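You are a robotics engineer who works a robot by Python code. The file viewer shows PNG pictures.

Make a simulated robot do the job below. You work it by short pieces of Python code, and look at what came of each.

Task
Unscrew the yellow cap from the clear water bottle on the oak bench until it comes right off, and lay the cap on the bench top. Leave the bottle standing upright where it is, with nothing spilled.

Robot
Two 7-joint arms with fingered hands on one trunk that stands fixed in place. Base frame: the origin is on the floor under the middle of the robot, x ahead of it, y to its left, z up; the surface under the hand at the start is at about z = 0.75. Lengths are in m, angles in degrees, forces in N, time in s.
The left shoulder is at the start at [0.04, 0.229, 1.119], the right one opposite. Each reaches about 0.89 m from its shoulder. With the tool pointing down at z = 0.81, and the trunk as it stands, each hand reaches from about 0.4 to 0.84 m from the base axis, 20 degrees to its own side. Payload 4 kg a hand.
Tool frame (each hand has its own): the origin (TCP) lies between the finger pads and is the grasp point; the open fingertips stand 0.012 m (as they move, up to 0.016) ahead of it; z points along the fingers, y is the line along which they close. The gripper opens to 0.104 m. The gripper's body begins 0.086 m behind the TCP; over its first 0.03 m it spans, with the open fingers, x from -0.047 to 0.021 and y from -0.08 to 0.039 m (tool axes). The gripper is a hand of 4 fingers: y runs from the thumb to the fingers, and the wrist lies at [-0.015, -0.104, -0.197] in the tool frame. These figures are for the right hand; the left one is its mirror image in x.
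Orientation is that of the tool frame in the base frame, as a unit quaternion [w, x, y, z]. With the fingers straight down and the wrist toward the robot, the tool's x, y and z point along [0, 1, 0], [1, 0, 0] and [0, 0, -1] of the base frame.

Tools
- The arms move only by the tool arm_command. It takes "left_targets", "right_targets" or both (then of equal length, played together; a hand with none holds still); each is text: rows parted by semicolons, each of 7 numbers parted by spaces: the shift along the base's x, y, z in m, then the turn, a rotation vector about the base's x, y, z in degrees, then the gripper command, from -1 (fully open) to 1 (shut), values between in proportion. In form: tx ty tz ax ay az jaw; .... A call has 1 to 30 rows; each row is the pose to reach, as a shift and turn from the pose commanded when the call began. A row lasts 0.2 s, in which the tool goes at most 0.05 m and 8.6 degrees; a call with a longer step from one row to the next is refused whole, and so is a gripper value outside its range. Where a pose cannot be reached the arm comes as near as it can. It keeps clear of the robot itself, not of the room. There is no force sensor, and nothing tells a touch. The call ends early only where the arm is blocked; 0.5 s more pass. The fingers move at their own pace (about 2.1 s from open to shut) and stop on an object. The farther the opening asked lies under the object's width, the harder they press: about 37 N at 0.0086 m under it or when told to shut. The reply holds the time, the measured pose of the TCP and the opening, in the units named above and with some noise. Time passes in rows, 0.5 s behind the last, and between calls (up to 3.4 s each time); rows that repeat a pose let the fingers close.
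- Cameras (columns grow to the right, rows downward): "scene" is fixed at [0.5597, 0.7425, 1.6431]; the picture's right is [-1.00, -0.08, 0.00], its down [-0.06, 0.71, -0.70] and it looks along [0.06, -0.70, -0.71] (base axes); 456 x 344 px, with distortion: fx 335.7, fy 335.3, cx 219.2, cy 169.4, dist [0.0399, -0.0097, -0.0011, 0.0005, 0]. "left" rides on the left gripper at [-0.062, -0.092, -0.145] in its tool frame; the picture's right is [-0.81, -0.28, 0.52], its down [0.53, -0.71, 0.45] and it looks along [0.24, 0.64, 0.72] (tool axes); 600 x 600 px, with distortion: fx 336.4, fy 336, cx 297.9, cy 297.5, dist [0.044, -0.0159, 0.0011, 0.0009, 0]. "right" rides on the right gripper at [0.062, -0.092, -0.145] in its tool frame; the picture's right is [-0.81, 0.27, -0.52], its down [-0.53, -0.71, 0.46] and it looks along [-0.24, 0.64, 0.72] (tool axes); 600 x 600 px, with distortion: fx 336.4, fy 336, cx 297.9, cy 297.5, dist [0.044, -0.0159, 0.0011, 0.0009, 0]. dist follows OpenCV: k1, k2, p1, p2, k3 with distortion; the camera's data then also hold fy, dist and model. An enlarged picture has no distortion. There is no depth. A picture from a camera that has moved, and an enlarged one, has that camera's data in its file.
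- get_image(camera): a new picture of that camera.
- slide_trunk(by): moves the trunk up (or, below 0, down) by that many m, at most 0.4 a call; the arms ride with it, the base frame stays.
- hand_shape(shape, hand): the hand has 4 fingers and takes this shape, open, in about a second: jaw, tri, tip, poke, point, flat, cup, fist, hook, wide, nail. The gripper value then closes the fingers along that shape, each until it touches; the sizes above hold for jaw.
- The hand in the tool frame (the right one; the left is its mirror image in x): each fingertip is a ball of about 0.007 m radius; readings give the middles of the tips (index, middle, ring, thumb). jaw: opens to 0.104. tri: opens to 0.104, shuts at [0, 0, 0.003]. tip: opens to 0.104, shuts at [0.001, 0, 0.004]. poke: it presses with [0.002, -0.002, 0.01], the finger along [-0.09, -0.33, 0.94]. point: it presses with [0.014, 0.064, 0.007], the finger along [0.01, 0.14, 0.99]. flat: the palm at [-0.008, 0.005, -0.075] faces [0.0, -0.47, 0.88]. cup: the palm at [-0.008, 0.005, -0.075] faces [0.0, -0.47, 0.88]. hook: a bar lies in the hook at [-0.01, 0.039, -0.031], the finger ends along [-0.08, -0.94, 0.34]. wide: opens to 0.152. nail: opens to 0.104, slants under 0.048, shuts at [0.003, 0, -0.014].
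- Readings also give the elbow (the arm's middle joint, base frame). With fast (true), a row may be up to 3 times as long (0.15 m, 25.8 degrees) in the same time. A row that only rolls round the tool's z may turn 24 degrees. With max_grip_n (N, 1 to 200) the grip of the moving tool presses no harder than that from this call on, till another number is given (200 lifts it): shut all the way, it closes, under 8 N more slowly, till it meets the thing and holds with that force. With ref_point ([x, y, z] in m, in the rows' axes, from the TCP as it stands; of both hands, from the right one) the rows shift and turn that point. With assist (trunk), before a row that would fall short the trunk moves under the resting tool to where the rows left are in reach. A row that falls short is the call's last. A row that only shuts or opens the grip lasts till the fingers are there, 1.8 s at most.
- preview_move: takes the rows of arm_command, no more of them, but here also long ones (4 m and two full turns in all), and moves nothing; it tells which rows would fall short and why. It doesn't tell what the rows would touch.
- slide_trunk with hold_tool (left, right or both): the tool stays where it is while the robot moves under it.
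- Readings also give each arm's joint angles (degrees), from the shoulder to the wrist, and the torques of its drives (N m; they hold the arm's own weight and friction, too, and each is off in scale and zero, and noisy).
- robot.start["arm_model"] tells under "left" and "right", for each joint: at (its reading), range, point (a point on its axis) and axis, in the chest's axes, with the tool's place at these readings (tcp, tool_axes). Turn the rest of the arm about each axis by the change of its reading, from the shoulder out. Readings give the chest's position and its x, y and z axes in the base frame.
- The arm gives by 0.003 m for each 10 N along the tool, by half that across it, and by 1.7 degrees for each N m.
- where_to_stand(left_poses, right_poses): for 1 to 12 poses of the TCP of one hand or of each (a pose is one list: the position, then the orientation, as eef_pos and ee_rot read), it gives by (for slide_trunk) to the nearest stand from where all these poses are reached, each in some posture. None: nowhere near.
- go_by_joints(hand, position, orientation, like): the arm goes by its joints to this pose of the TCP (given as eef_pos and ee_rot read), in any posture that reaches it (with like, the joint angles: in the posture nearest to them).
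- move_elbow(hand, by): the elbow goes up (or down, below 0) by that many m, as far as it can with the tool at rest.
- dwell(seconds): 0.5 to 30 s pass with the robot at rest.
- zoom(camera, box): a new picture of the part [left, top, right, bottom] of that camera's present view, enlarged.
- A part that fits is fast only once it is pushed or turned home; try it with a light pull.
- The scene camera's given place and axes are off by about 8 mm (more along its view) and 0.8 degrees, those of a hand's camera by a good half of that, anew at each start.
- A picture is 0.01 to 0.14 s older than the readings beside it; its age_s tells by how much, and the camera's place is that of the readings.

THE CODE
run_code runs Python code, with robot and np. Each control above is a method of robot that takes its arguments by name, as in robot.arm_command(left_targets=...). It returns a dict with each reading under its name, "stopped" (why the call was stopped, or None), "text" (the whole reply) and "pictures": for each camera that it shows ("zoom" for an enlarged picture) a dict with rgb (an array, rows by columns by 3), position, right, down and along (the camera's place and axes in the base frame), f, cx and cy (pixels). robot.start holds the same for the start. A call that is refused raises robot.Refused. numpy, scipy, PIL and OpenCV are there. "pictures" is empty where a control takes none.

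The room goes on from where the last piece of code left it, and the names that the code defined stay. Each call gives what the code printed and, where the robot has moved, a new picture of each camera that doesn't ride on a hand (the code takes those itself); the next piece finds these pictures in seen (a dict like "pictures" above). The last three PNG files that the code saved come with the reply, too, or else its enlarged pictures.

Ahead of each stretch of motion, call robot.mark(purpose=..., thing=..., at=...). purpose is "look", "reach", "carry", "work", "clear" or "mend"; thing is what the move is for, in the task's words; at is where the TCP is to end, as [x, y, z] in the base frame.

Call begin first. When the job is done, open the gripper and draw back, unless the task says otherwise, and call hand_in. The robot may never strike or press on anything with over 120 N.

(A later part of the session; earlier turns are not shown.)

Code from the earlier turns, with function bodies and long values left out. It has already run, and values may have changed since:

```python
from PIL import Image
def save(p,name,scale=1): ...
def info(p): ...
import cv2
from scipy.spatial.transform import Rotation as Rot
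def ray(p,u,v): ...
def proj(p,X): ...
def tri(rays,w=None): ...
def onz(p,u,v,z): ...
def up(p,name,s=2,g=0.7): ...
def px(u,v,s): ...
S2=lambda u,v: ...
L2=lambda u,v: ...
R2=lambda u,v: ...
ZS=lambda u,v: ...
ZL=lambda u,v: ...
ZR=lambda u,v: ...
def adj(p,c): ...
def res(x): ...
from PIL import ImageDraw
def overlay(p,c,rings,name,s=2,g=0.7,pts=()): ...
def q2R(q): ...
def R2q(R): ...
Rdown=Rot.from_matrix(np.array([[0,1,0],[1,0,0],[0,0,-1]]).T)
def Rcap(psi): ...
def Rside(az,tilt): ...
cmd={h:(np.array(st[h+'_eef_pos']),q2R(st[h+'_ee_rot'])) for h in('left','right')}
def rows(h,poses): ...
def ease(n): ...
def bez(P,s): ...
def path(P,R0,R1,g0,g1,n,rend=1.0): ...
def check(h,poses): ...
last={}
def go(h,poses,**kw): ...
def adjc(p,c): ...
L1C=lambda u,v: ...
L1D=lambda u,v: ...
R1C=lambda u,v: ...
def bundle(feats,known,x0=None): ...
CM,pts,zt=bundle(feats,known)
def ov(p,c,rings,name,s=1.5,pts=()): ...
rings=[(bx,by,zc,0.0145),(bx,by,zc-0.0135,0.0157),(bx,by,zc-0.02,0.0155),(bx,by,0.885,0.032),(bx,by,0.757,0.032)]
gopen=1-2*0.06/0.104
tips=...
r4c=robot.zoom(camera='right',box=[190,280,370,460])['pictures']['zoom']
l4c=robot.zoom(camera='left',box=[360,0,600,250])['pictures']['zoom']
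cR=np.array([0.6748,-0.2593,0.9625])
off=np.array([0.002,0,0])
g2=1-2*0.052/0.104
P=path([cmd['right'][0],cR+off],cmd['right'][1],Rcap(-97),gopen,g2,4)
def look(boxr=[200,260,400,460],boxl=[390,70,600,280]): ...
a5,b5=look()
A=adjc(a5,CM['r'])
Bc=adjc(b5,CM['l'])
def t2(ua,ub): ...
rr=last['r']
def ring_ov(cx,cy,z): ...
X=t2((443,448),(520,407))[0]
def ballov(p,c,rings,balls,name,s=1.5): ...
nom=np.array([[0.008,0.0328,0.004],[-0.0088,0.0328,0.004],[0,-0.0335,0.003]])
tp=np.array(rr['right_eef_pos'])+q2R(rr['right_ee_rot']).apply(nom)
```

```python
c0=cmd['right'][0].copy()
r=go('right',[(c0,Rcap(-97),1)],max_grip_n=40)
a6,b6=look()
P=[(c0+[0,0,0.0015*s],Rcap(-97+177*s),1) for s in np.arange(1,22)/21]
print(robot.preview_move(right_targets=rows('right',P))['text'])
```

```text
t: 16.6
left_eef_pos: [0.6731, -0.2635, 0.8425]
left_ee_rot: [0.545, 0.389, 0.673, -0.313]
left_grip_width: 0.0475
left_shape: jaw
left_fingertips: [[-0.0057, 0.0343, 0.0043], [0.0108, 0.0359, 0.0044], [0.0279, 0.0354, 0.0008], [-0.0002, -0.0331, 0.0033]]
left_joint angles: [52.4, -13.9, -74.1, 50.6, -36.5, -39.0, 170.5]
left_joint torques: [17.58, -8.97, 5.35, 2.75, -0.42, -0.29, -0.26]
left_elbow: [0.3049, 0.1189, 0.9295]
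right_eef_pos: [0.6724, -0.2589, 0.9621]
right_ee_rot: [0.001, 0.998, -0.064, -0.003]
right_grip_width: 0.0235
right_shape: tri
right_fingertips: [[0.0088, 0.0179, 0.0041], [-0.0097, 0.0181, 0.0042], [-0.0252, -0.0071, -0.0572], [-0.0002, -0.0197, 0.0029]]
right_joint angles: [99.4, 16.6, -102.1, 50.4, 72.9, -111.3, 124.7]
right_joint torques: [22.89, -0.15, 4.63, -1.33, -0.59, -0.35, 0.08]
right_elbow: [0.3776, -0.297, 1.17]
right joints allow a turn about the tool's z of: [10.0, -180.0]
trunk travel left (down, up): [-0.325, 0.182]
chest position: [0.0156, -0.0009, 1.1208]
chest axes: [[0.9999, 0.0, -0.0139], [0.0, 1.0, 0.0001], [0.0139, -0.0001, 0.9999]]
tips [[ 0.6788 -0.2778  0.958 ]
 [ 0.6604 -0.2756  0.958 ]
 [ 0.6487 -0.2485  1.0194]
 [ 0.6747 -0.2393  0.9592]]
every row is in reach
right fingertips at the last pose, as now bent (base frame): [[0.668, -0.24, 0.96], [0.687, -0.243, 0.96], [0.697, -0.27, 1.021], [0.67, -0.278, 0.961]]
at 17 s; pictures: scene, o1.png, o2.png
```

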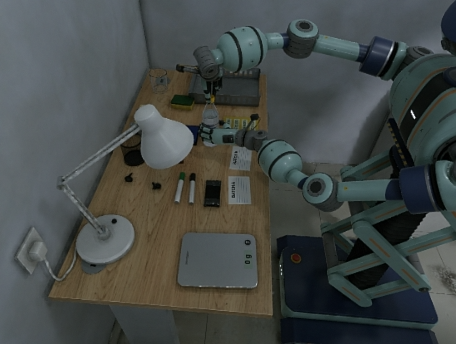

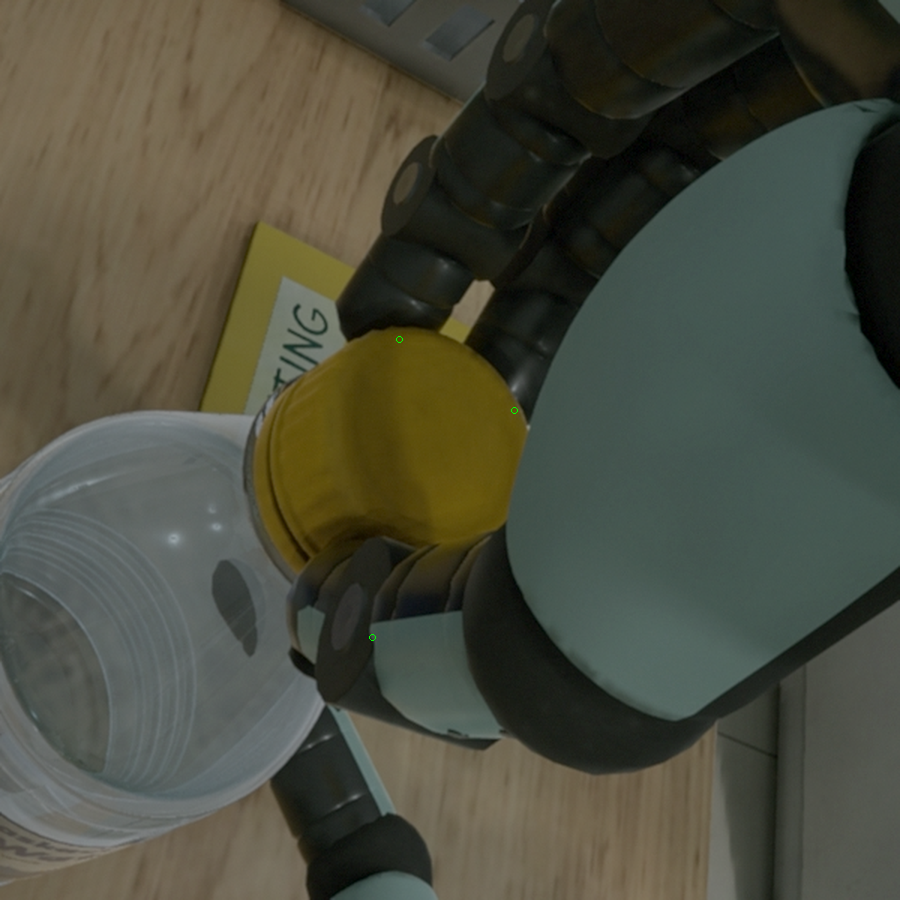

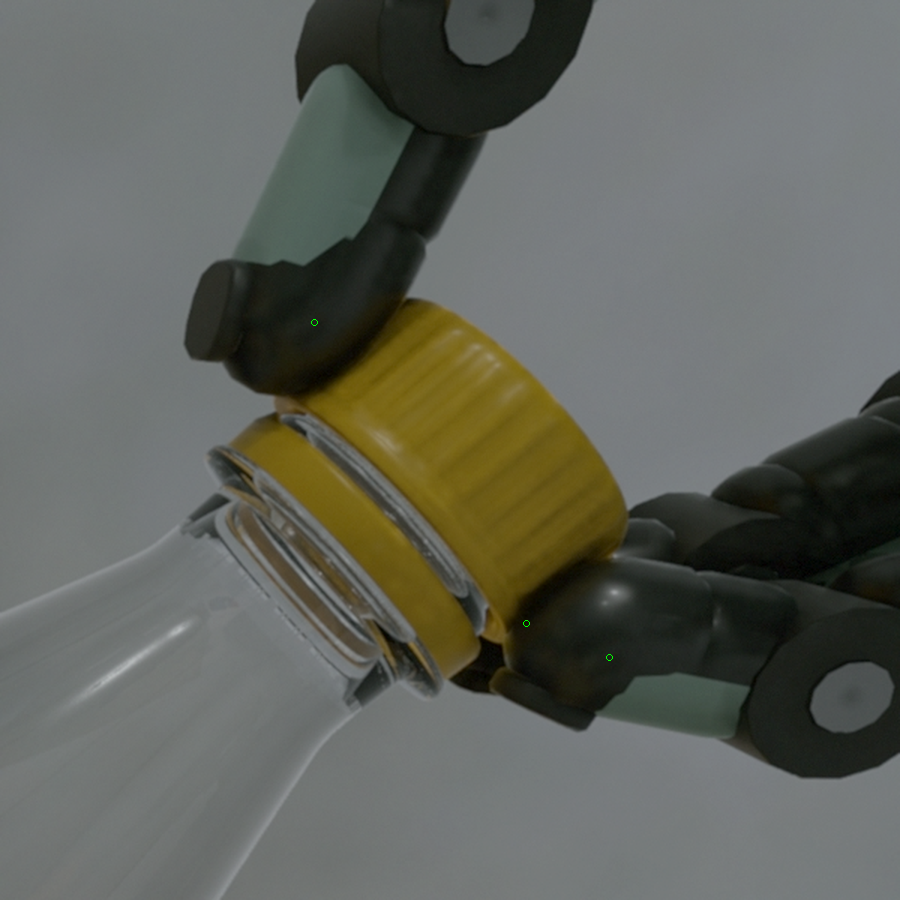

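```python
lb0=robot.zoom(camera='left',box=[220,200,460,440])['pictures']['zoom']
robot.mark(purpose='work',thing='yellow cap',at=[0.674,-0.259,0.964])
P=[(c0+[0,0,0.0002*s],Rcap(-97+25*s),1) for s in (0.2,0.45,0.72,1.0)]
r=go('right',P)
a7,b7=look()
lb1=robot.zoom(camera='left',box=[220,200,460,440])['pictures']['zoom']
def side(ps,name,g=0.6):
    Image.fromarray(np.hstack([(255*(p['rgb']/255.)**g).astype(np.uint8) for p in ps])).save(name)
side([a6,a7],'o1.png'); side([b6,b7],'o2.png'); side([lb0,lb1],'o3.png')
```

```text
t: 18.0
left_eef_pos: [0.6748, -0.2607, 0.8418]
left_ee_rot: [0.546, 0.385, 0.676, -0.311]
left_grip_width: 0.0473
left_shape: jaw
left_fingertips: [[-0.0056, 0.0335, 0.0047], [0.0105, 0.0351, 0.0032], [0.0279, 0.0354, 0.0008], [-0.0015, -0.0312, 0.0039]]
left_joint angles: [52.3, -14.2, -74.1, 50.0, -36.8, -39.3, 170.8]
left_joint torques: [17.01, -10.21, 4.64, 3.76, -0.49, 0.32, -0.3]
left_elbow: [0.302, 0.1146, 0.9269]
right_eef_pos: [0.6751, -0.2573, 0.9622]
right_ee_rot: [-0.001, 0.988, 0.152, -0.002]
right_grip_width: 0.0168
right_shape: tri
right_fingertips: [[0.0125, 0.0176, 0.0041], [-0.0102, 0.0142, 0.0037], [-0.0248, -0.0051, -0.0654], [0.0092, -0.0186, 0.0026]]
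right_joint angles: [101.7, 25.7, -103.1, 69.0, 68.4, -101.0, 112.1]
right_joint torques: [22.09, -1.0, 6.2, -1.75, -0.89, 0.32, -0.02]
right_elbow: [0.3589, -0.351, 1.1794]
right joints allow a turn about the tool's z of: [30.0, -160.0]
trunk travel left (down, up): [-0.325, 0.182]
chest position: [0.0165, 0.0011, 1.122]
chest axes: [[0.9999, 0.0, -0.014], [0.0, 1.0, -0.0002], [0.014, 0.0002, 0.9999]]
tips [[ 0.6923 -0.2703  0.958 ]
 [ 0.6696 -0.2739  0.9585]
 [ 0.6502 -0.26    1.0277]
 [ 0.6783 -0.2368  0.9596]]
at 18 s; pictures: scene, o1.png, o2.png, o3.png
```

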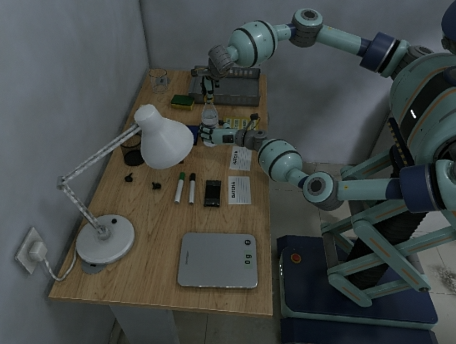

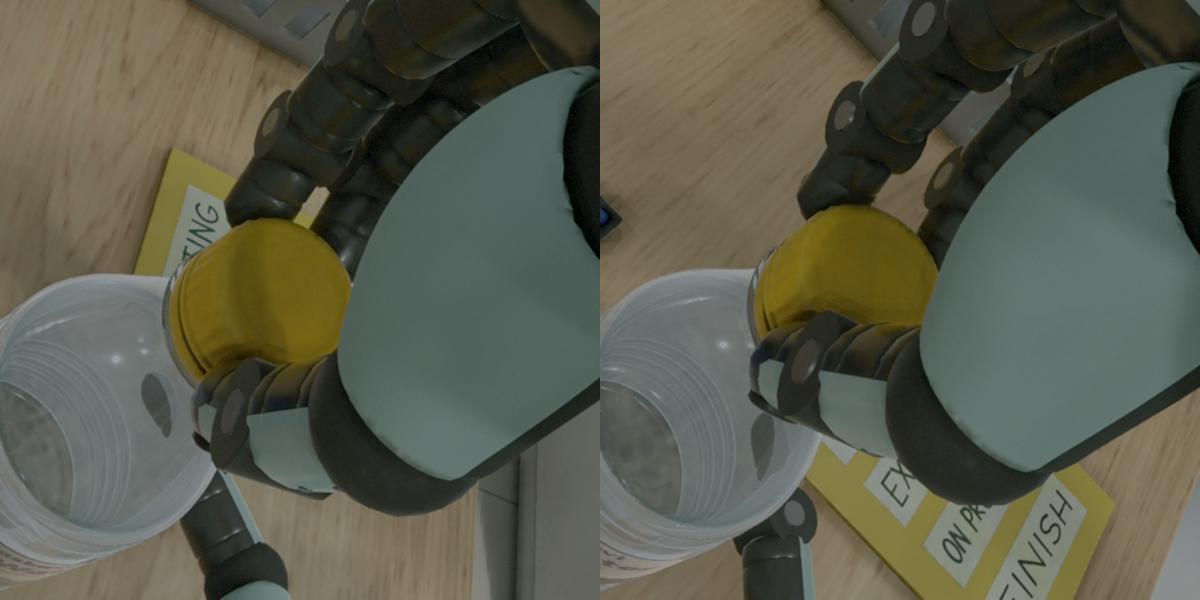

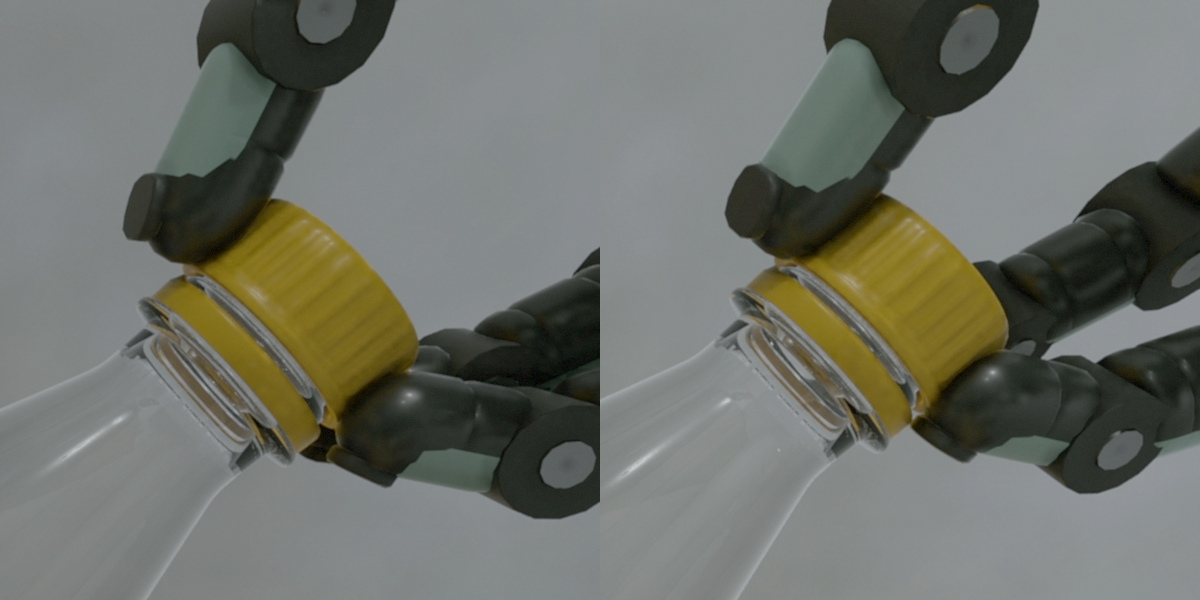

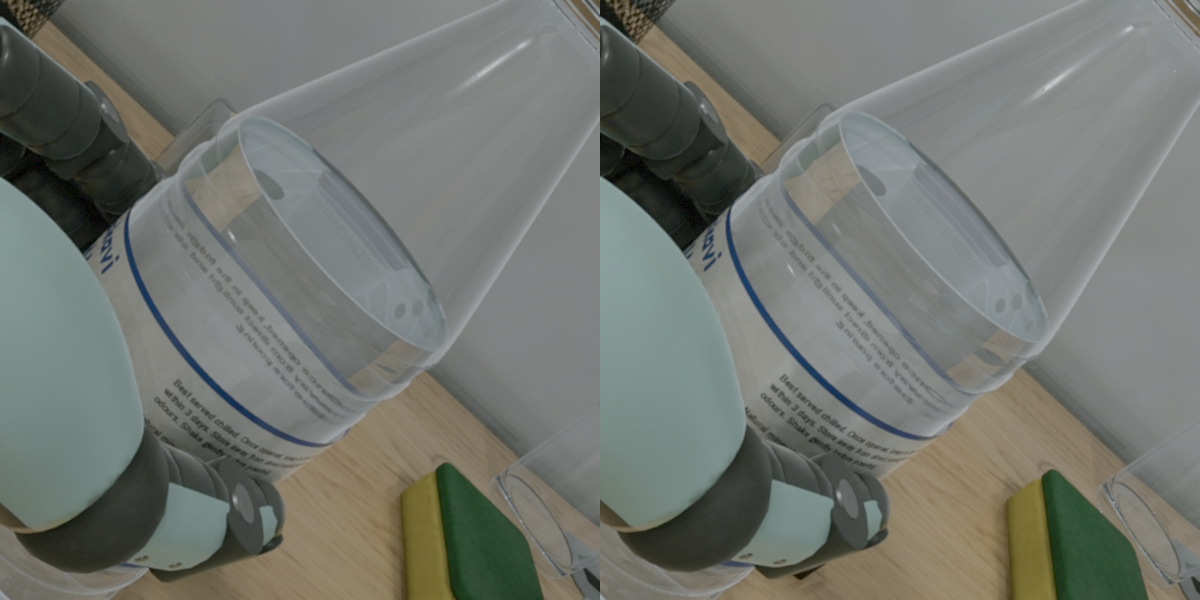

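```python
def circ(t):
    t=np.array(t)[[0,1,3],:2]; A=2*(t[1:]-t[0]); b=(t[1:]**2).sum(1)-(t[0]**2).sum(); c=np.linalg.solve(A,b)
    return np.round(c,4),round(float(np.linalg.norm(t[0]-c)),4),np.round(np.degrees(np.arctan2(*(t-c).T[::-1])))
def yaw(r): 
    q=r['right_ee_rot']; return np.degrees((q2R(q)*Rdown.inv()).as_rotvec()[2])
print(circ(last['r']['right_fingertips']))
c1=cmd['right'][0].copy()
r=go('right',[(c1,Rcap(-65),1),(c1,Rcap(-58),1)])
print(circ(r['right_fingertips']),yaw(r))
a8,b8=look(); lb2=robot.zoom(camera='left',box=[220,200,460,440])['pictures']['zoom']
side([a7,a8],'o1.png'); side([b7,b8],'o2.png'); side([lb1,lb2],'o3.png')
```

```text
(array([0.0035, 0.0002]), 0.0196, array([ 63., 134., -73.]))
t: 18.9
left_eef_pos: [0.6747, -0.2606, 0.8416]
left_ee_rot: [0.547, 0.384, 0.676, -0.311]
left_grip_width: 0.047
left_shape: jaw
left_fingertips: [[-0.0057, 0.0338, 0.0035], [0.0105, 0.0351, 0.0032], [0.0279, 0.0354, 0.0008], [-0.0015, -0.0312, 0.0039]]
left_joint angles: [52.3, -14.3, -74.1, 49.9, -36.7, -39.6, 170.7]
left_joint torques: [16.72, -10.76, 4.67, 4.55, -0.54, 0.59, -0.5]
left_elbow: [0.3043, 0.1173, 0.9291]
right_eef_pos: [0.6748, -0.2607, 0.9629]
right_ee_rot: [0.001, 0.963, 0.268, -0.002]
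right_grip_width: 0.0175
right_shape: tri
right_fingertips: [[0.0078, 0.0196, 0.0044], [-0.0099, 0.0119, 0.0019], [-0.0238, -0.0042, -0.0664], [0.0116, -0.0178, 0.0022]]
right_joint angles: [102.3, 30.4, -102.8, 76.5, 65.4, -94.8, 103.2]
right_joint torques: [21.8, -1.52, 6.95, -0.49, -0.76, 0.41, -0.21]
right_elbow: [0.3473, -0.3778, 1.1811]
right joints allow a turn about the tool's z of: [50.0, -140.0]
trunk travel left (down, up): [-0.325, 0.182]
chest position: [0.0163, 0.0009, 1.1221]
chest axes: [[0.9999, 0.0, -0.0138], [0.0, 1.0, 0.0], [0.0138, 0.0, 0.9999]]
(array([0.0056, 0.0005]), 0.0192, array([ 83., 144., -72.])) -58.896448370297556
tips [[ 0.6916 -0.2735  0.9585]
 [ 0.6725 -0.276   0.9611]
 [ 0.6525 -0.2692  1.0294]
 [ 0.6755 -0.2395  0.9606]]
at 19 s; pictures: scene, o1.png, o2.png, o3.png
```

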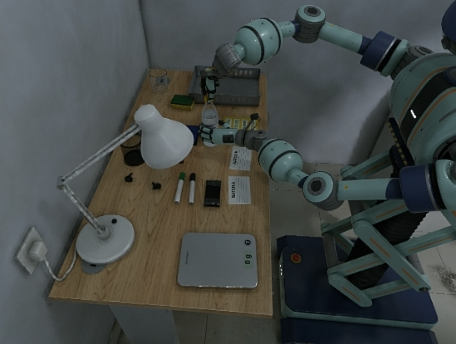

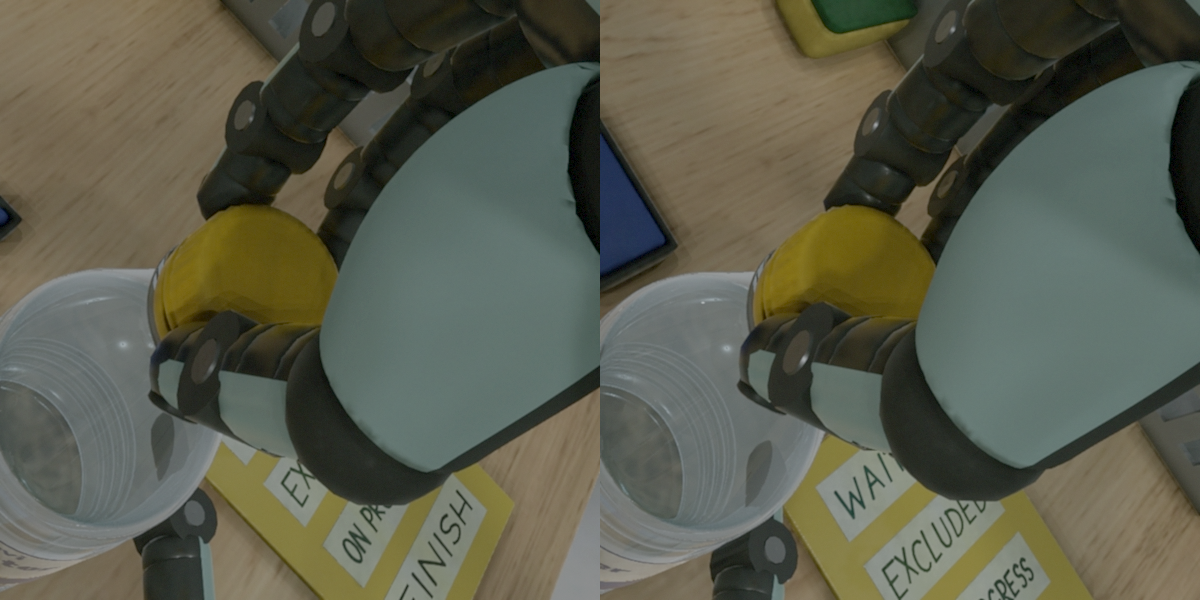

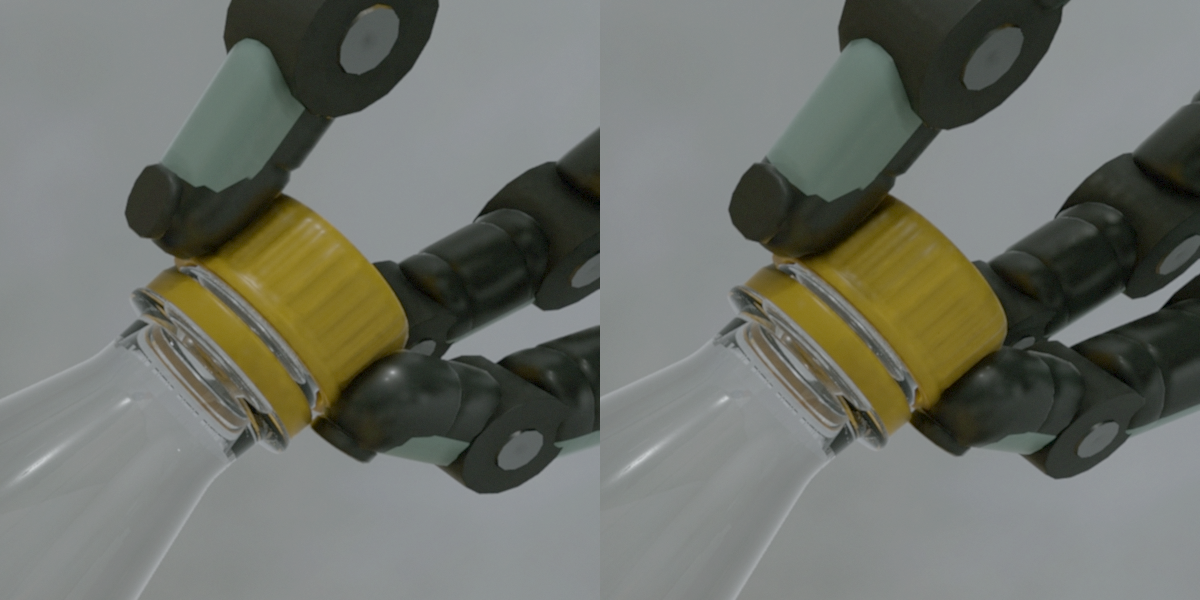

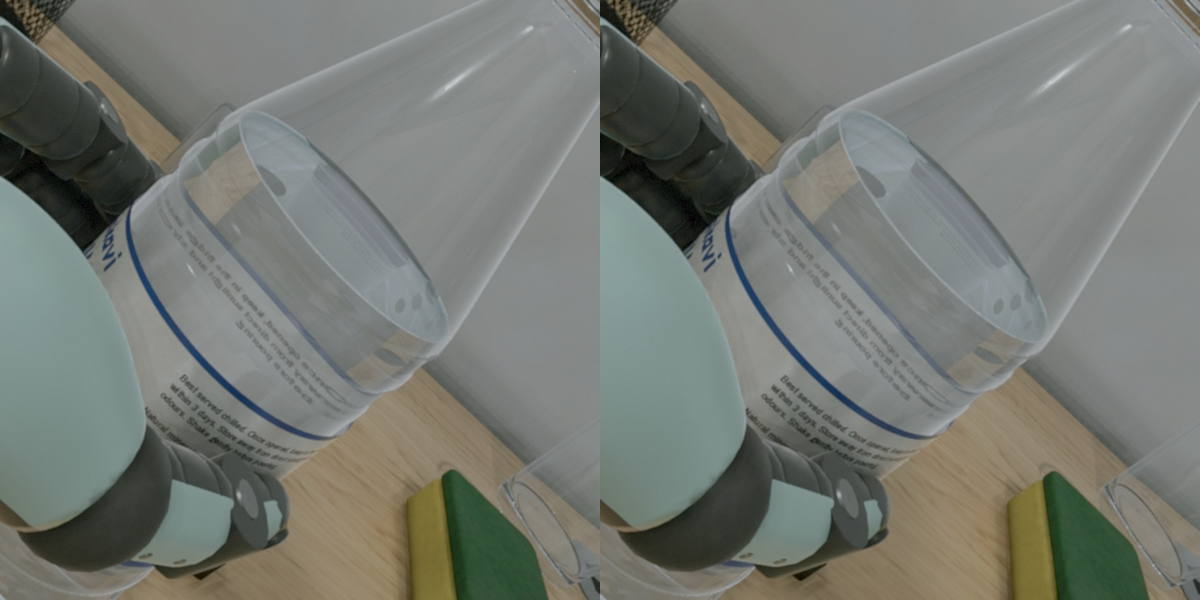

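```python
def reg(ref,p,box=(130,290,300,480)):
    g=lambda q:cv2.cvtColor(q['rgb'],cv2.COLOR_RGB2GRAY).astype(np.float32)
    x0,y0,x1,y1=box; T=g(ref)[y0:y1,x0:x1]; m=cv2.matchTemplate(g(p),T,cv2.TM_CCOEFF_NORMED); _,v,_,loc=cv2.minMaxLoc(m)
    return np.array(loc)-[x0,y0],v
ref=adjc(b5,CM['l'])
X0c=X+0
o,d=ray(ref,*px(518,408,1.5)); X0c=o+d*np.linalg.norm(X-o); print(X0c)
def unwrap(p,z0=-0.024,z1=0.008):
    sh,v=reg(b5,p)
    a0=np.degrees(np.arctan2(*(ref['position']-X0c)[[1,0]]))
    th=np.radians(a0+np.arange(-75,75,0.2)); zz=np.arange(z1,z0,-0.0001)
    TH,ZZ=np.meshgrid(th,zz); Pp=np.c_[X0c[0]+0.015*np.cos(TH).ravel(),X0c[1]+0.015*np.sin(TH).ravel(),X0c[2]+ZZ.ravel()]
    uv=(proj(ref,Pp)+sh).reshape(TH.shape+(2,)).astype(np.float32)
    print(sh,v); return cv2.remap(p['rgb'],uv[...,0],uv[...,1],cv2.INTER_CUBIC)
U=[unwrap(p) for p in (b6,b7,b8)]
def enh(u): 
    g=u[...,0].astype(np.float32); g=cv2.blur(g,(3,15)); return np.clip(128+12*(g-cv2.GaussianBlur(g,(0,0),18)),0,255).astype(np.uint8)
Image.fromarray(np.vstack([(255*(u/255.)**.6).astype(np.uint8) for u in U])).save('o1.png')
Image.fromarray(np.vstack([enh(u)[60:180] for u in U])).save('o2.png')
```

```text
[ 0.6760029  -0.25855726  0.96758189]
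[1 1] 0.9815452694892883
[ -4 -10] 0.7898392081260681
[ -6 -13] 0.7691836953163147
at 19 s; pictures: o1.png, o2.png
```

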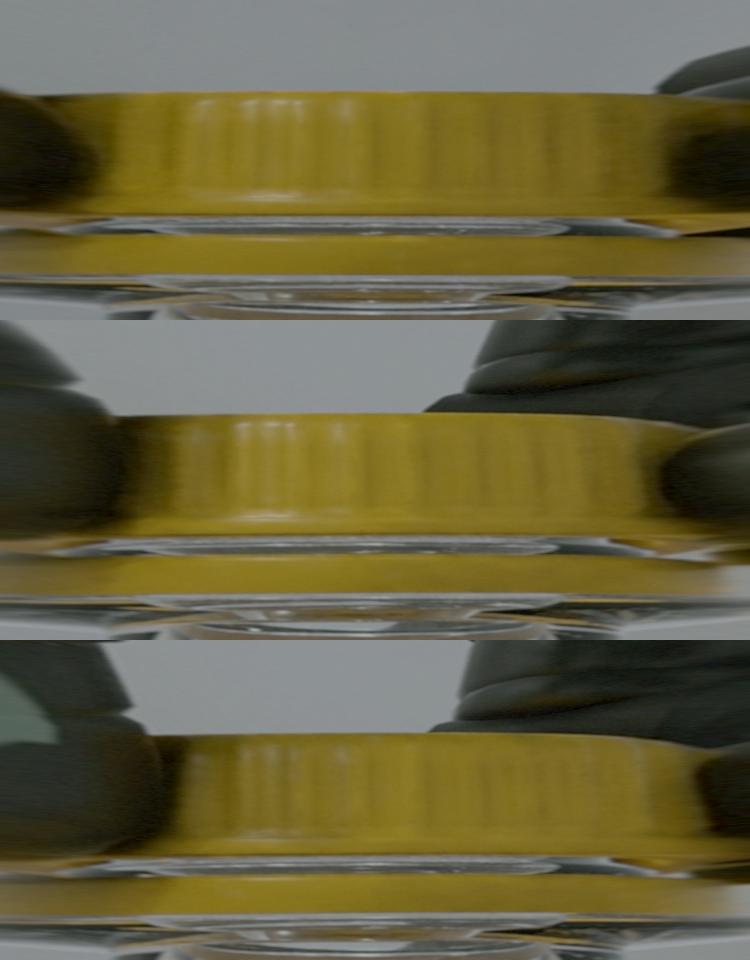

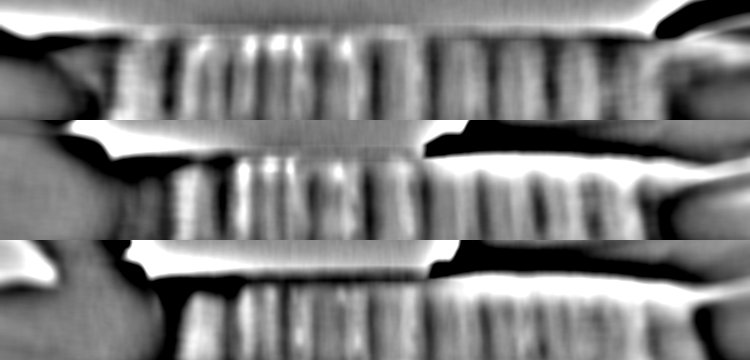

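```python
b8b=robot.zoom(camera='left',box=[390,70,600,280])['pictures']['zoom']
bz=robot.zoom(camera='left',box=[430,125,550,245])['pictures']['zoom']; up(bz,'o3.png',1.5,0.6)
U=[unwrap(p) for p in (b6,b7,b8,b8b)]
Image.fromarray(np.vstack([enh(u)[90:210] for u in U])).save('o2.png')
```

```text
[1 1] 0.9815452694892883
[ -4 -10] 0.7898392081260681
[ -6 -13] 0.7691836953163147
[ -6 -13] 0.7692054510116577
at 19 s; pictures: o3.png, o2.png
```

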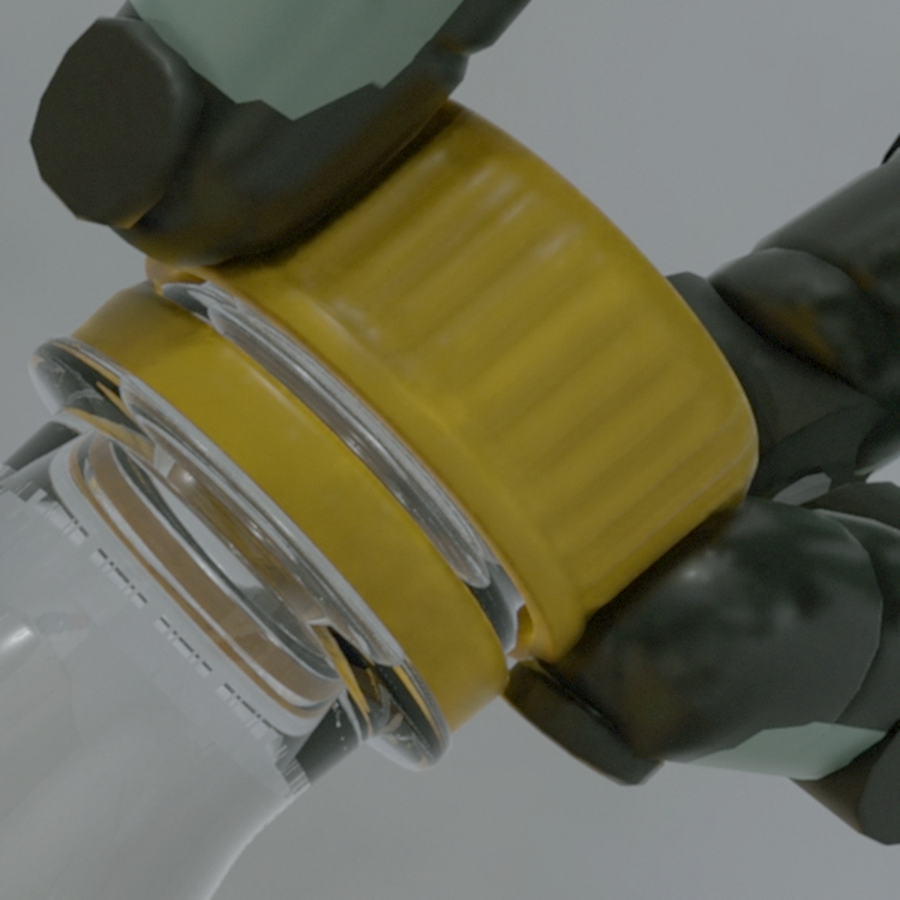

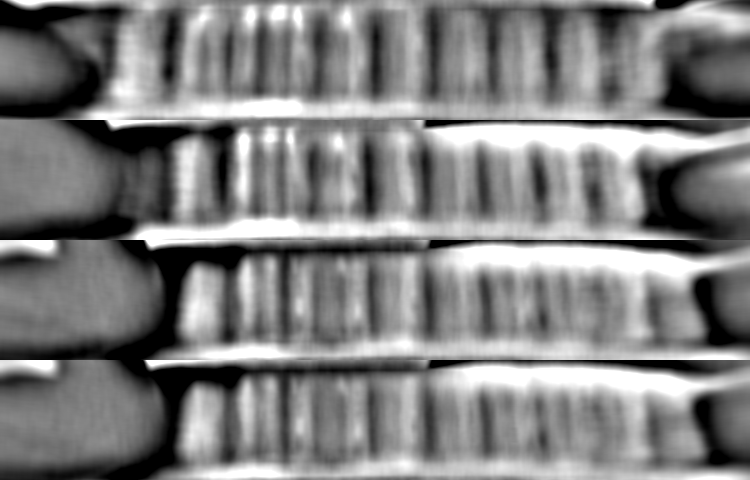

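```python
AM=robot.start['arm_model']
def fk(h,q):
    m=AM[h]; R=np.eye(3); t=np.zeros(3); P=[];A=[]
    for i in range(7):
        p=R@np.array(m['point'][i])+t; a=R@np.array(m['axis'][i]); a/=np.linalg.norm(a); P.append(p);A.append(a)
        Ri=Rot.from_rotvec(a*np.radians(q[i]-m['at'][i])).as_matrix(); R=Ri@R; t=Ri@(t-p)+p
    return R@np.array(m['tcp'])+t, R@np.array(m['tool_axes']).T, np.array(P),np.array(A)
def jac(h,q):
    x,R,P,A=fk(h,q); return np.vstack([np.cross(A,x-P).T,A.T])
ql=[52.3,-14.2,-74.1,50.0,-36.8,-39.3,170.8]; J=jac('left',ql); print(np.round(J,2)); print(fk('left',ql)[0]+[0.0165,0,1.122])
base=np.mean([[17.23,-8.65,5.31,2.94,-0.4,-0.32,-0.28],[17.14,-8.56,5.42,2.99,-0.44,-0.3,-0.25],[17.58,-8.97,5.35,2.75,-0.42,-0.29,-0.26]],0)
W=np.diag(1/np.array([.5,.5,.3,.3,.06,.06,.06]))
for tq in ([17.01,-10.21,4.64,3.76,-0.49,0.32,-0.3],[16.72,-10.76,4.67,4.55,-0.54,0.59,-0.5]):
    print('wrench that left applies',np.round(np.linalg.lstsq(W@J.T,W@(np.array(tq)-base),rcond=None)[0],2))
for q,rd in (([99.4,16.6,-102.1,50.4,72.9,-111.3,124.7],[0.6724,-0.2589,0.9621]),([101.7,25.7,-103.1,69.0,68.4,-101.0,112.1],[0.6751,-0.2573,0.9622]),([102.3,30.4,-102.8,76.5,65.4,-94.8,103.2],[0.6748,-0.2607,0.9629])):
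    print(np.round(fk('right',q)[0]+[0.0165,0,1.122],4),rd)
```

```text
[[ 0.26  0.39  0.22 -0.26 -0.01 -0.11  0.01]
 [ 0.    0.66  0.16 -0.31  0.01 -0.19  0.01]
 [ 0.63 -0.29  0.23  0.33 -0.11  0.01  0.04]
 [ 0.    0.6  -0.78 -0.63 -0.48 -0.14 -0.92]
 [-1.    0.    0.25 -0.27  0.87  0.03  0.37]
 [ 0.    0.8   0.58 -0.73  0.1  -0.99  0.14]]
[ 0.66774672 -0.26193455  0.8597789 ]
wrench that left applies [-1.17 -1.4  -0.36 -0.09 -0.15 -0.22]
wrench that left applies [-4.69  1.16  2.03  0.33  0.32 -0.6 ]
[ 0.6629 -0.2592  0.9822] [0.6724, -0.2589, 0.9621]
[ 0.6639 -0.2588  0.9802] [0.6751, -0.2573, 0.9622]
[ 0.6638 -0.2599  0.9802] [0.6748, -0.2607, 0.9629]
at 19 s; pictures: none, as the robot has not moved
```

```python
def wl(r):
    J=jac('left',r['left_joint angles']); return np.round(np.linalg.lstsq(W@J.T,W@(np.array(r['left_joint torques'])-base),rcond=None)[0],2)
r=go('right',[(c1,Rcap(-50),1),(c1,Rcap(-42),1)],max_grip_n=200)
print(circ(r['right_fingertips']),yaw(r),wl(r))
a9,b9=look(); lb3=robot.zoom(camera='left',box=[220,200,460,440])['pictures']['zoom']
side([a8,a9],'o1.png'); side([b9,lb3],'o2.png')
U=[unwrap(p) for p in (b6,b7,b8,b9)]
Image.fromarray(np.vstack([enh(u)[90:210] for u in U])).save('o3.png')
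```

```text
t: 19.8
left_eef_pos: [0.6746, -0.2609, 0.8404]
left_ee_rot: [0.545, 0.381, 0.679, -0.311]
left_grip_width: 0.047
left_shape: jaw
left_fingertips: [[-0.0067, 0.0335, 0.0053], [0.0105, 0.0351, 0.0032], [0.0265, 0.0342, -0.0001], [-0.0022, -0.0309, 0.0033]]
left_joint angles: [52.5, -14.1, -73.8, 50.6, -35.7, -40.0, 169.9]
left_joint torques: [16.81, -11.86, 4.44, 4.52, -0.87, 0.78, -0.52]
left_elbow: [0.3031, 0.1171, 0.9261]
right_eef_pos: [0.675, -0.2608, 0.963]
right_ee_rot: [0.001, 0.916, 0.4, -0.002]
right_grip_width: 0.0159
right_shape: tri
right_fingertips: [[0.0117, 0.0201, 0.0039], [-0.01, 0.0089, 0.0009], [-0.0238, -0.0042, -0.0664], [0.0144, -0.0166, 0.0024]]
right_joint angles: [104.1, 35.3, -104.1, 83.1, 64.3, -85.6, 91.7]
right_joint torques: [21.09, -2.94, 8.33, -1.19, -0.92, 0.82, -0.34]
right_elbow: [0.3299, -0.4042, 1.1868]
right joints allow a turn about the tool's z of: [60.0, -130.0]
trunk travel left (down, up): [-0.325, 0.182]
chest position: [0.0154, 0.0004, 1.1194]
chest axes: [[0.9999, 0.0, -0.0138], [0.0, 1.0, -0.0001], [0.0138, 0.0001, 0.9999]]
(array([0.0076, 0.0014]), 0.0192, array([ 78., 157., -69.])) -42.81994686762572 [-1.11 -3.85 -0.58 -0.05 -0.58 -0.23]
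tips [[ 0.6977 -0.2659  0.9591]
 [ 0.6747 -0.2742  0.9621]
 [ 0.6559 -0.2752  1.0295]
 [ 0.6726 -0.239   0.9605]]
[1 1] 0.9815452694892883
[ -4 -10] 0.7898392081260681
[ -6 -13] 0.7691836953163147
[ -7 -25] 0.6314370036125183
at 20 s; pictures: scene, o1.png, o2.png, o3.png
```

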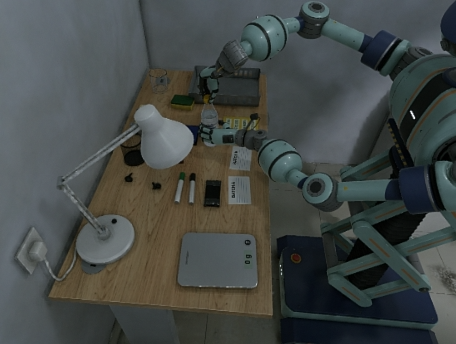

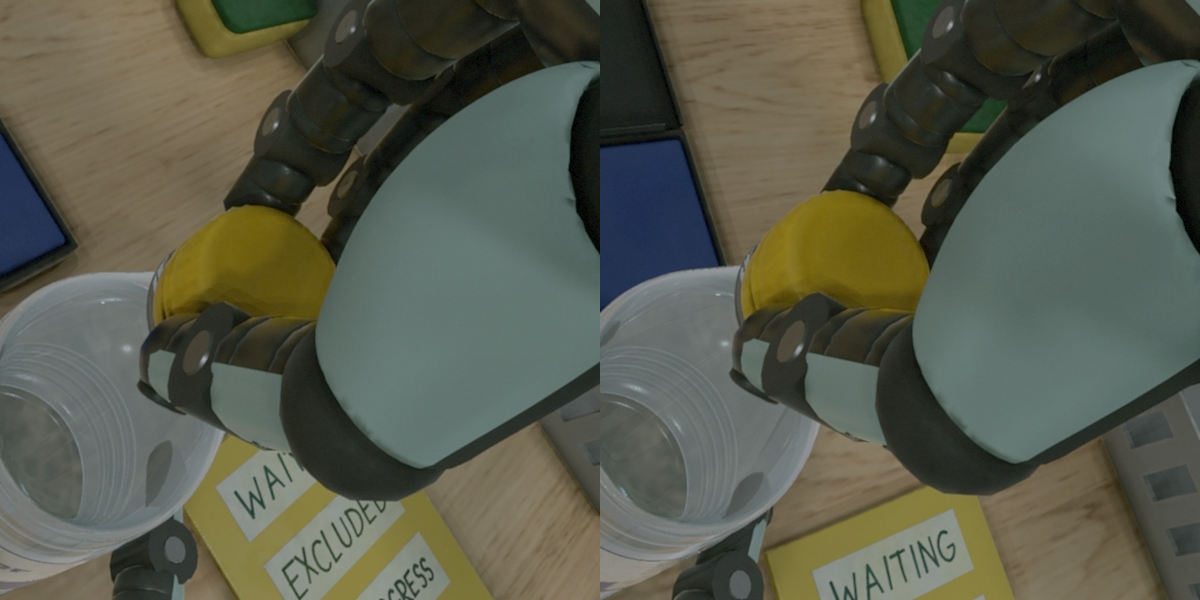

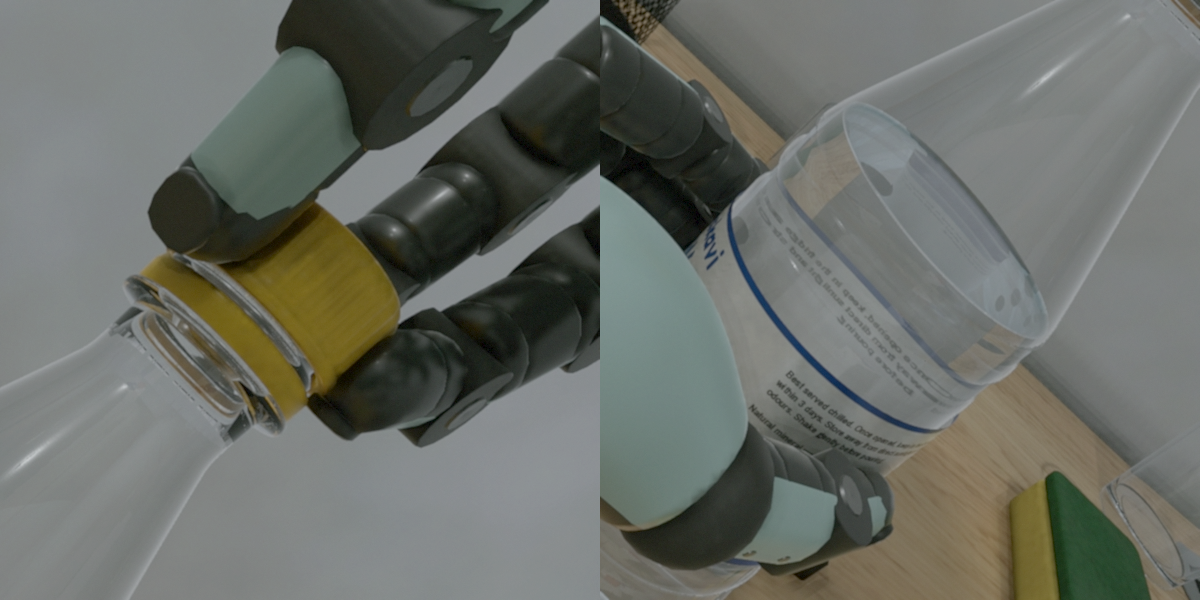

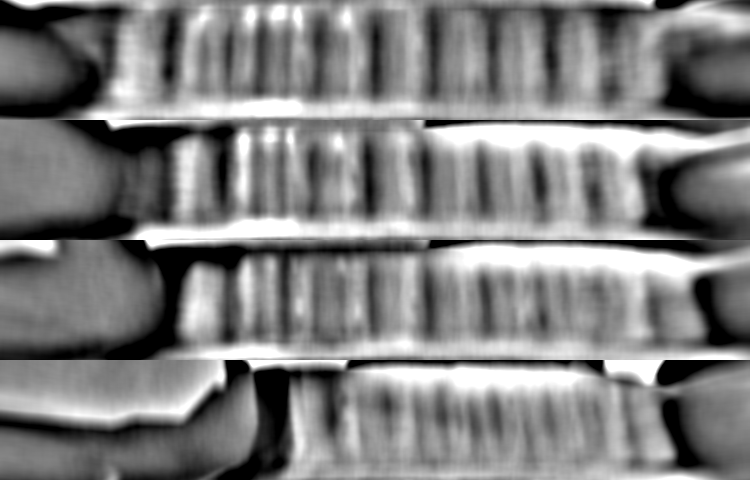

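```python
bz2=robot.zoom(camera='left',box=[430,120,550,240])['pictures']['zoom']; 
az2=robot.zoom(camera='right',box=[225,300,325,400])['pictures']['zoom']; up(az2,'o3.png',1.5,0.5)
side([bz,bz2],'o1.png',0.55)
def enh2(p):
    g=p['rgb'][...,0].astype(np.float32); g=cv2.GaussianBlur(g,(0,0),1.5); return np.clip(128+14*(g-cv2.GaussianBlur(g,(0,0),10)),0,255).astype(np.uint8)
Image.fromarray(np.hstack([enh2(bz),enh2(bz2)])).save('o2.png')
```

```text
at 20 s; pictures: o3.png, o1.png, o2.png
```

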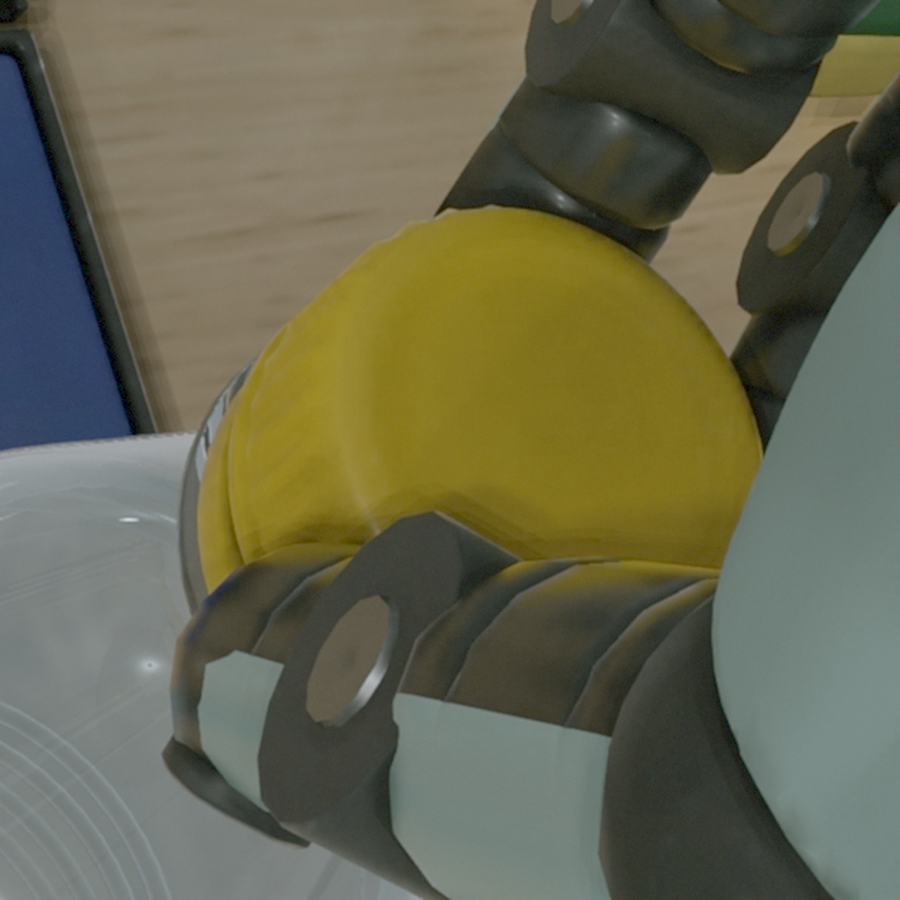

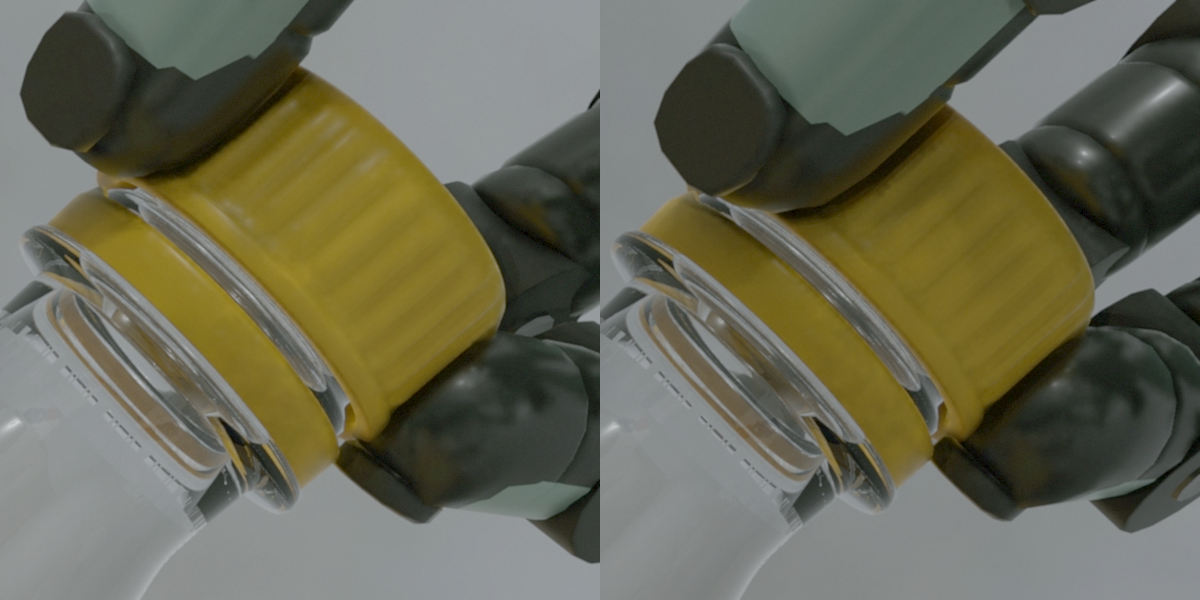

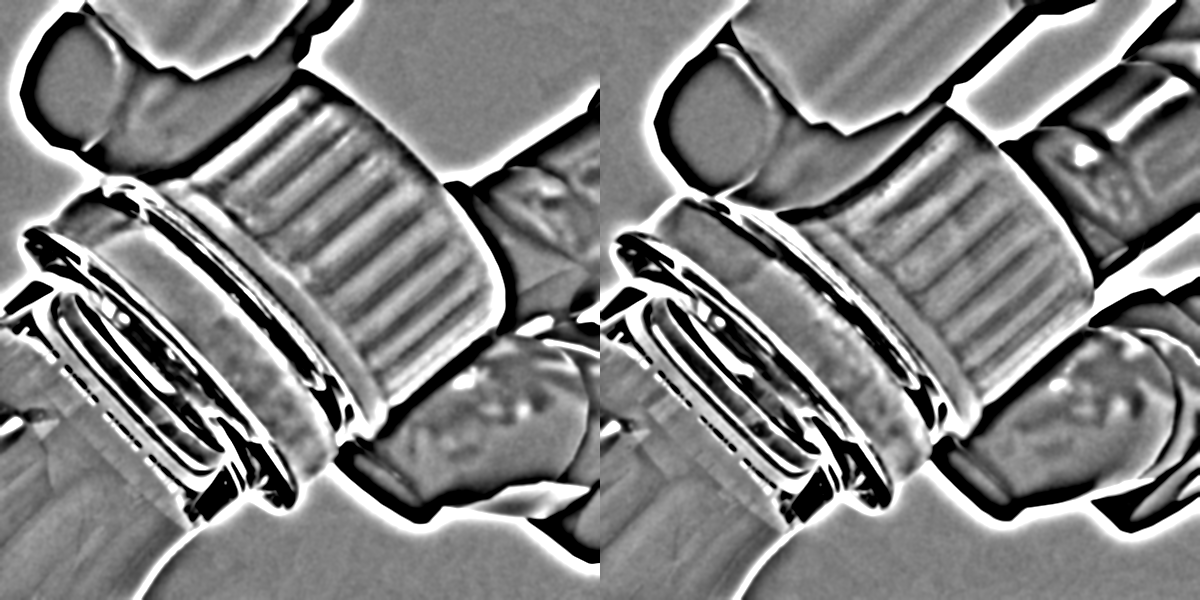

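```python
def edges(u,cols=(340,440)):
    f=u[:,cols[0]:cols[1]].astype(np.float32); y=(f[...,0]-f[...,2]).mean(1)
    hi=np.percentile(y,85); lo=np.percentile(y,10); t=(hi+lo)/2; out=[]
    for i in range(len(y)-1):
        if (y[i]-t)*(y[i+1]-t)<0: out.append(round(float(i+(t-y[i])/(y[i+1]-y[i]))*0.1,3))
    return out
for p in (b5,b6,b7,b8,b9):
    u=unwrap(p); 
    for cols in ((300,380),(380,460),(460,540)):
        e=edges(u,cols); print('   ',e,np.round(np.diff(e),2))
```

```text
[0 0] 0.9999978542327881
    [9.044, 21.567, 23.446, 27.43] [12.52  1.88  3.98]
    [9.074, 21.593, 23.457, 27.445, 29.386, 29.667] [12.52  1.86  3.99  1.94  0.28]
    [9.129, 21.651, 23.549, 27.472] [12.52  1.9   3.92]
[1 1] 0.9815452694892883
    [9.064, 21.54, 23.431, 27.396] [12.48  1.89  3.96]
    [9.103, 21.584, 23.445, 27.426, 29.354, 29.687] [12.48  1.86  3.98  1.93  0.33]
    [9.167, 21.651, 23.544, 27.465] [12.48  1.89  3.92]
[ -4 -10] 0.7898392081260681
    [9.285, 21.527, 23.325, 27.221] [12.24  1.8   3.9 ]
    [9.245, 21.487, 23.322, 27.19] [12.24  1.84  3.87]
    [9.263, 21.545, 23.415, 27.175] [12.28  1.87  3.76]
[ -6 -13] 0.7691836953163147
    [9.311, 21.516, 23.288, 27.235, 29.035, 29.314] [12.2   1.77  3.95  1.8   0.28]
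    [9.273, 21.466, 23.297, 27.176] [12.19  1.83  3.88]
    [9.277, 21.495, 23.359, 27.139] [12.22  1.86  3.78]
[ -7 -25] 0.6314370036125183
    [9.435, 21.661, 23.434, 27.343, 29.08, 29.51] [12.23  1.77  3.91  1.74  0.43]
    [9.387, 21.552, 23.414, 27.21] [12.16  1.86  3.8 ]
    [9.525, 21.567, 23.445, 27.16, 29.7, 29.705] [12.04  1.88  3.72  2.54  0.  ]
at 20 s; pictures: none, as the robot has not moved
```

```python
ct=np.array([0.0076,0.0014,0]); C=c1+Rcap(-42).apply(ct)
P=[(C-Rcap(p).apply(ct),Rcap(p),1) for p in (-34,-26)]
r=go('right',P)
print(circ(r['right_fingertips']),yaw(r),wl(r))
a10,b10=look(); lb4=robot.zoom(camera='left',box=[220,200,460,440])['pictures']['zoom']
bz3=robot.zoom(camera='left',box=[430,120,550,240])['pictures']['zoom']
side([a9,a10],'o1.png'); side([lb3,lb4],'o2.png'); side([bz2,bz3],'o3.png',0.55)
u=unwrap(b10)
for cols in ((380,460),(460,540)):
    e=edges(u,cols); print('   ',e,np.round(np.diff(e),2))
```

```text
t: 20.7
left_eef_pos: [0.676, -0.2614, 0.8413]
left_ee_rot: [0.545, 0.379, 0.681, -0.31]
left_grip_width: 0.0469
left_shape: jaw
left_fingertips: [[-0.0067, 0.0335, 0.0053], [0.0105, 0.0351, 0.0032], [0.0265, 0.0342, -0.0001], [-0.0022, -0.0309, 0.0033]]
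left_joint angles: [52.5, -14.3, -73.7, 50.5, -35.6, -40.3, 169.9]
left_joint torques: [16.26, -11.95, 4.04, 4.63, -0.68, 0.96, -0.68]
left_elbow: [0.3032, 0.1161, 0.9258]
right_eef_pos: [0.6755, -0.2613, 0.9614]
right_ee_rot: [0.003, 0.853, 0.521, 0.001]
right_grip_width: 0.0157
right_shape: tri
right_fingertips: [[0.0091, 0.0206, 0.0042], [-0.011, 0.0057, 0.0005], [-0.0238, -0.0042, -0.0664], [0.0191, -0.0143, 0.0007]]
right_joint angles: [103.4, 40.2, -102.5, 86.9, 63.4, -76.6, 78.1]
right_joint torques: [21.43, -2.42, 9.74, -0.6, -1.01, 1.13, -0.34]
right_elbow: [0.3167, -0.428, 1.1782]
right joints allow a turn about the tool's z of: [80.0, -110.0]
trunk travel left (down, up): [-0.325, 0.182]
chest position: [0.0158, 0.0003, 1.1194]
chest axes: [[0.9999, 0.0, -0.0141], [0.0, 1.0, 0.0], [0.0141, 0.0, 0.9999]]
(array([0.0078, 0.0013]), 0.0193, array([ 86., 167., -54.])) -27.167951154932663 [-2.82 -2.78 -0.11  0.27 -0.13 -0.46]
tips [[ 0.698  -0.2626  0.9573]
 [ 0.6756 -0.2737  0.961 ]
 [ 0.6606 -0.2803  1.0278]
 [ 0.6715 -0.2378  0.9606]]
[-10 -28] 0.5911908745765686
    [9.447, 21.458, 23.316, 27.139] [12.01  1.86  3.82]
    [9.633, 21.467, 23.336, 27.081] [11.83  1.87  3.75]
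at 21 s; pictures: scene, o1.png, o2.png, o3.png
```

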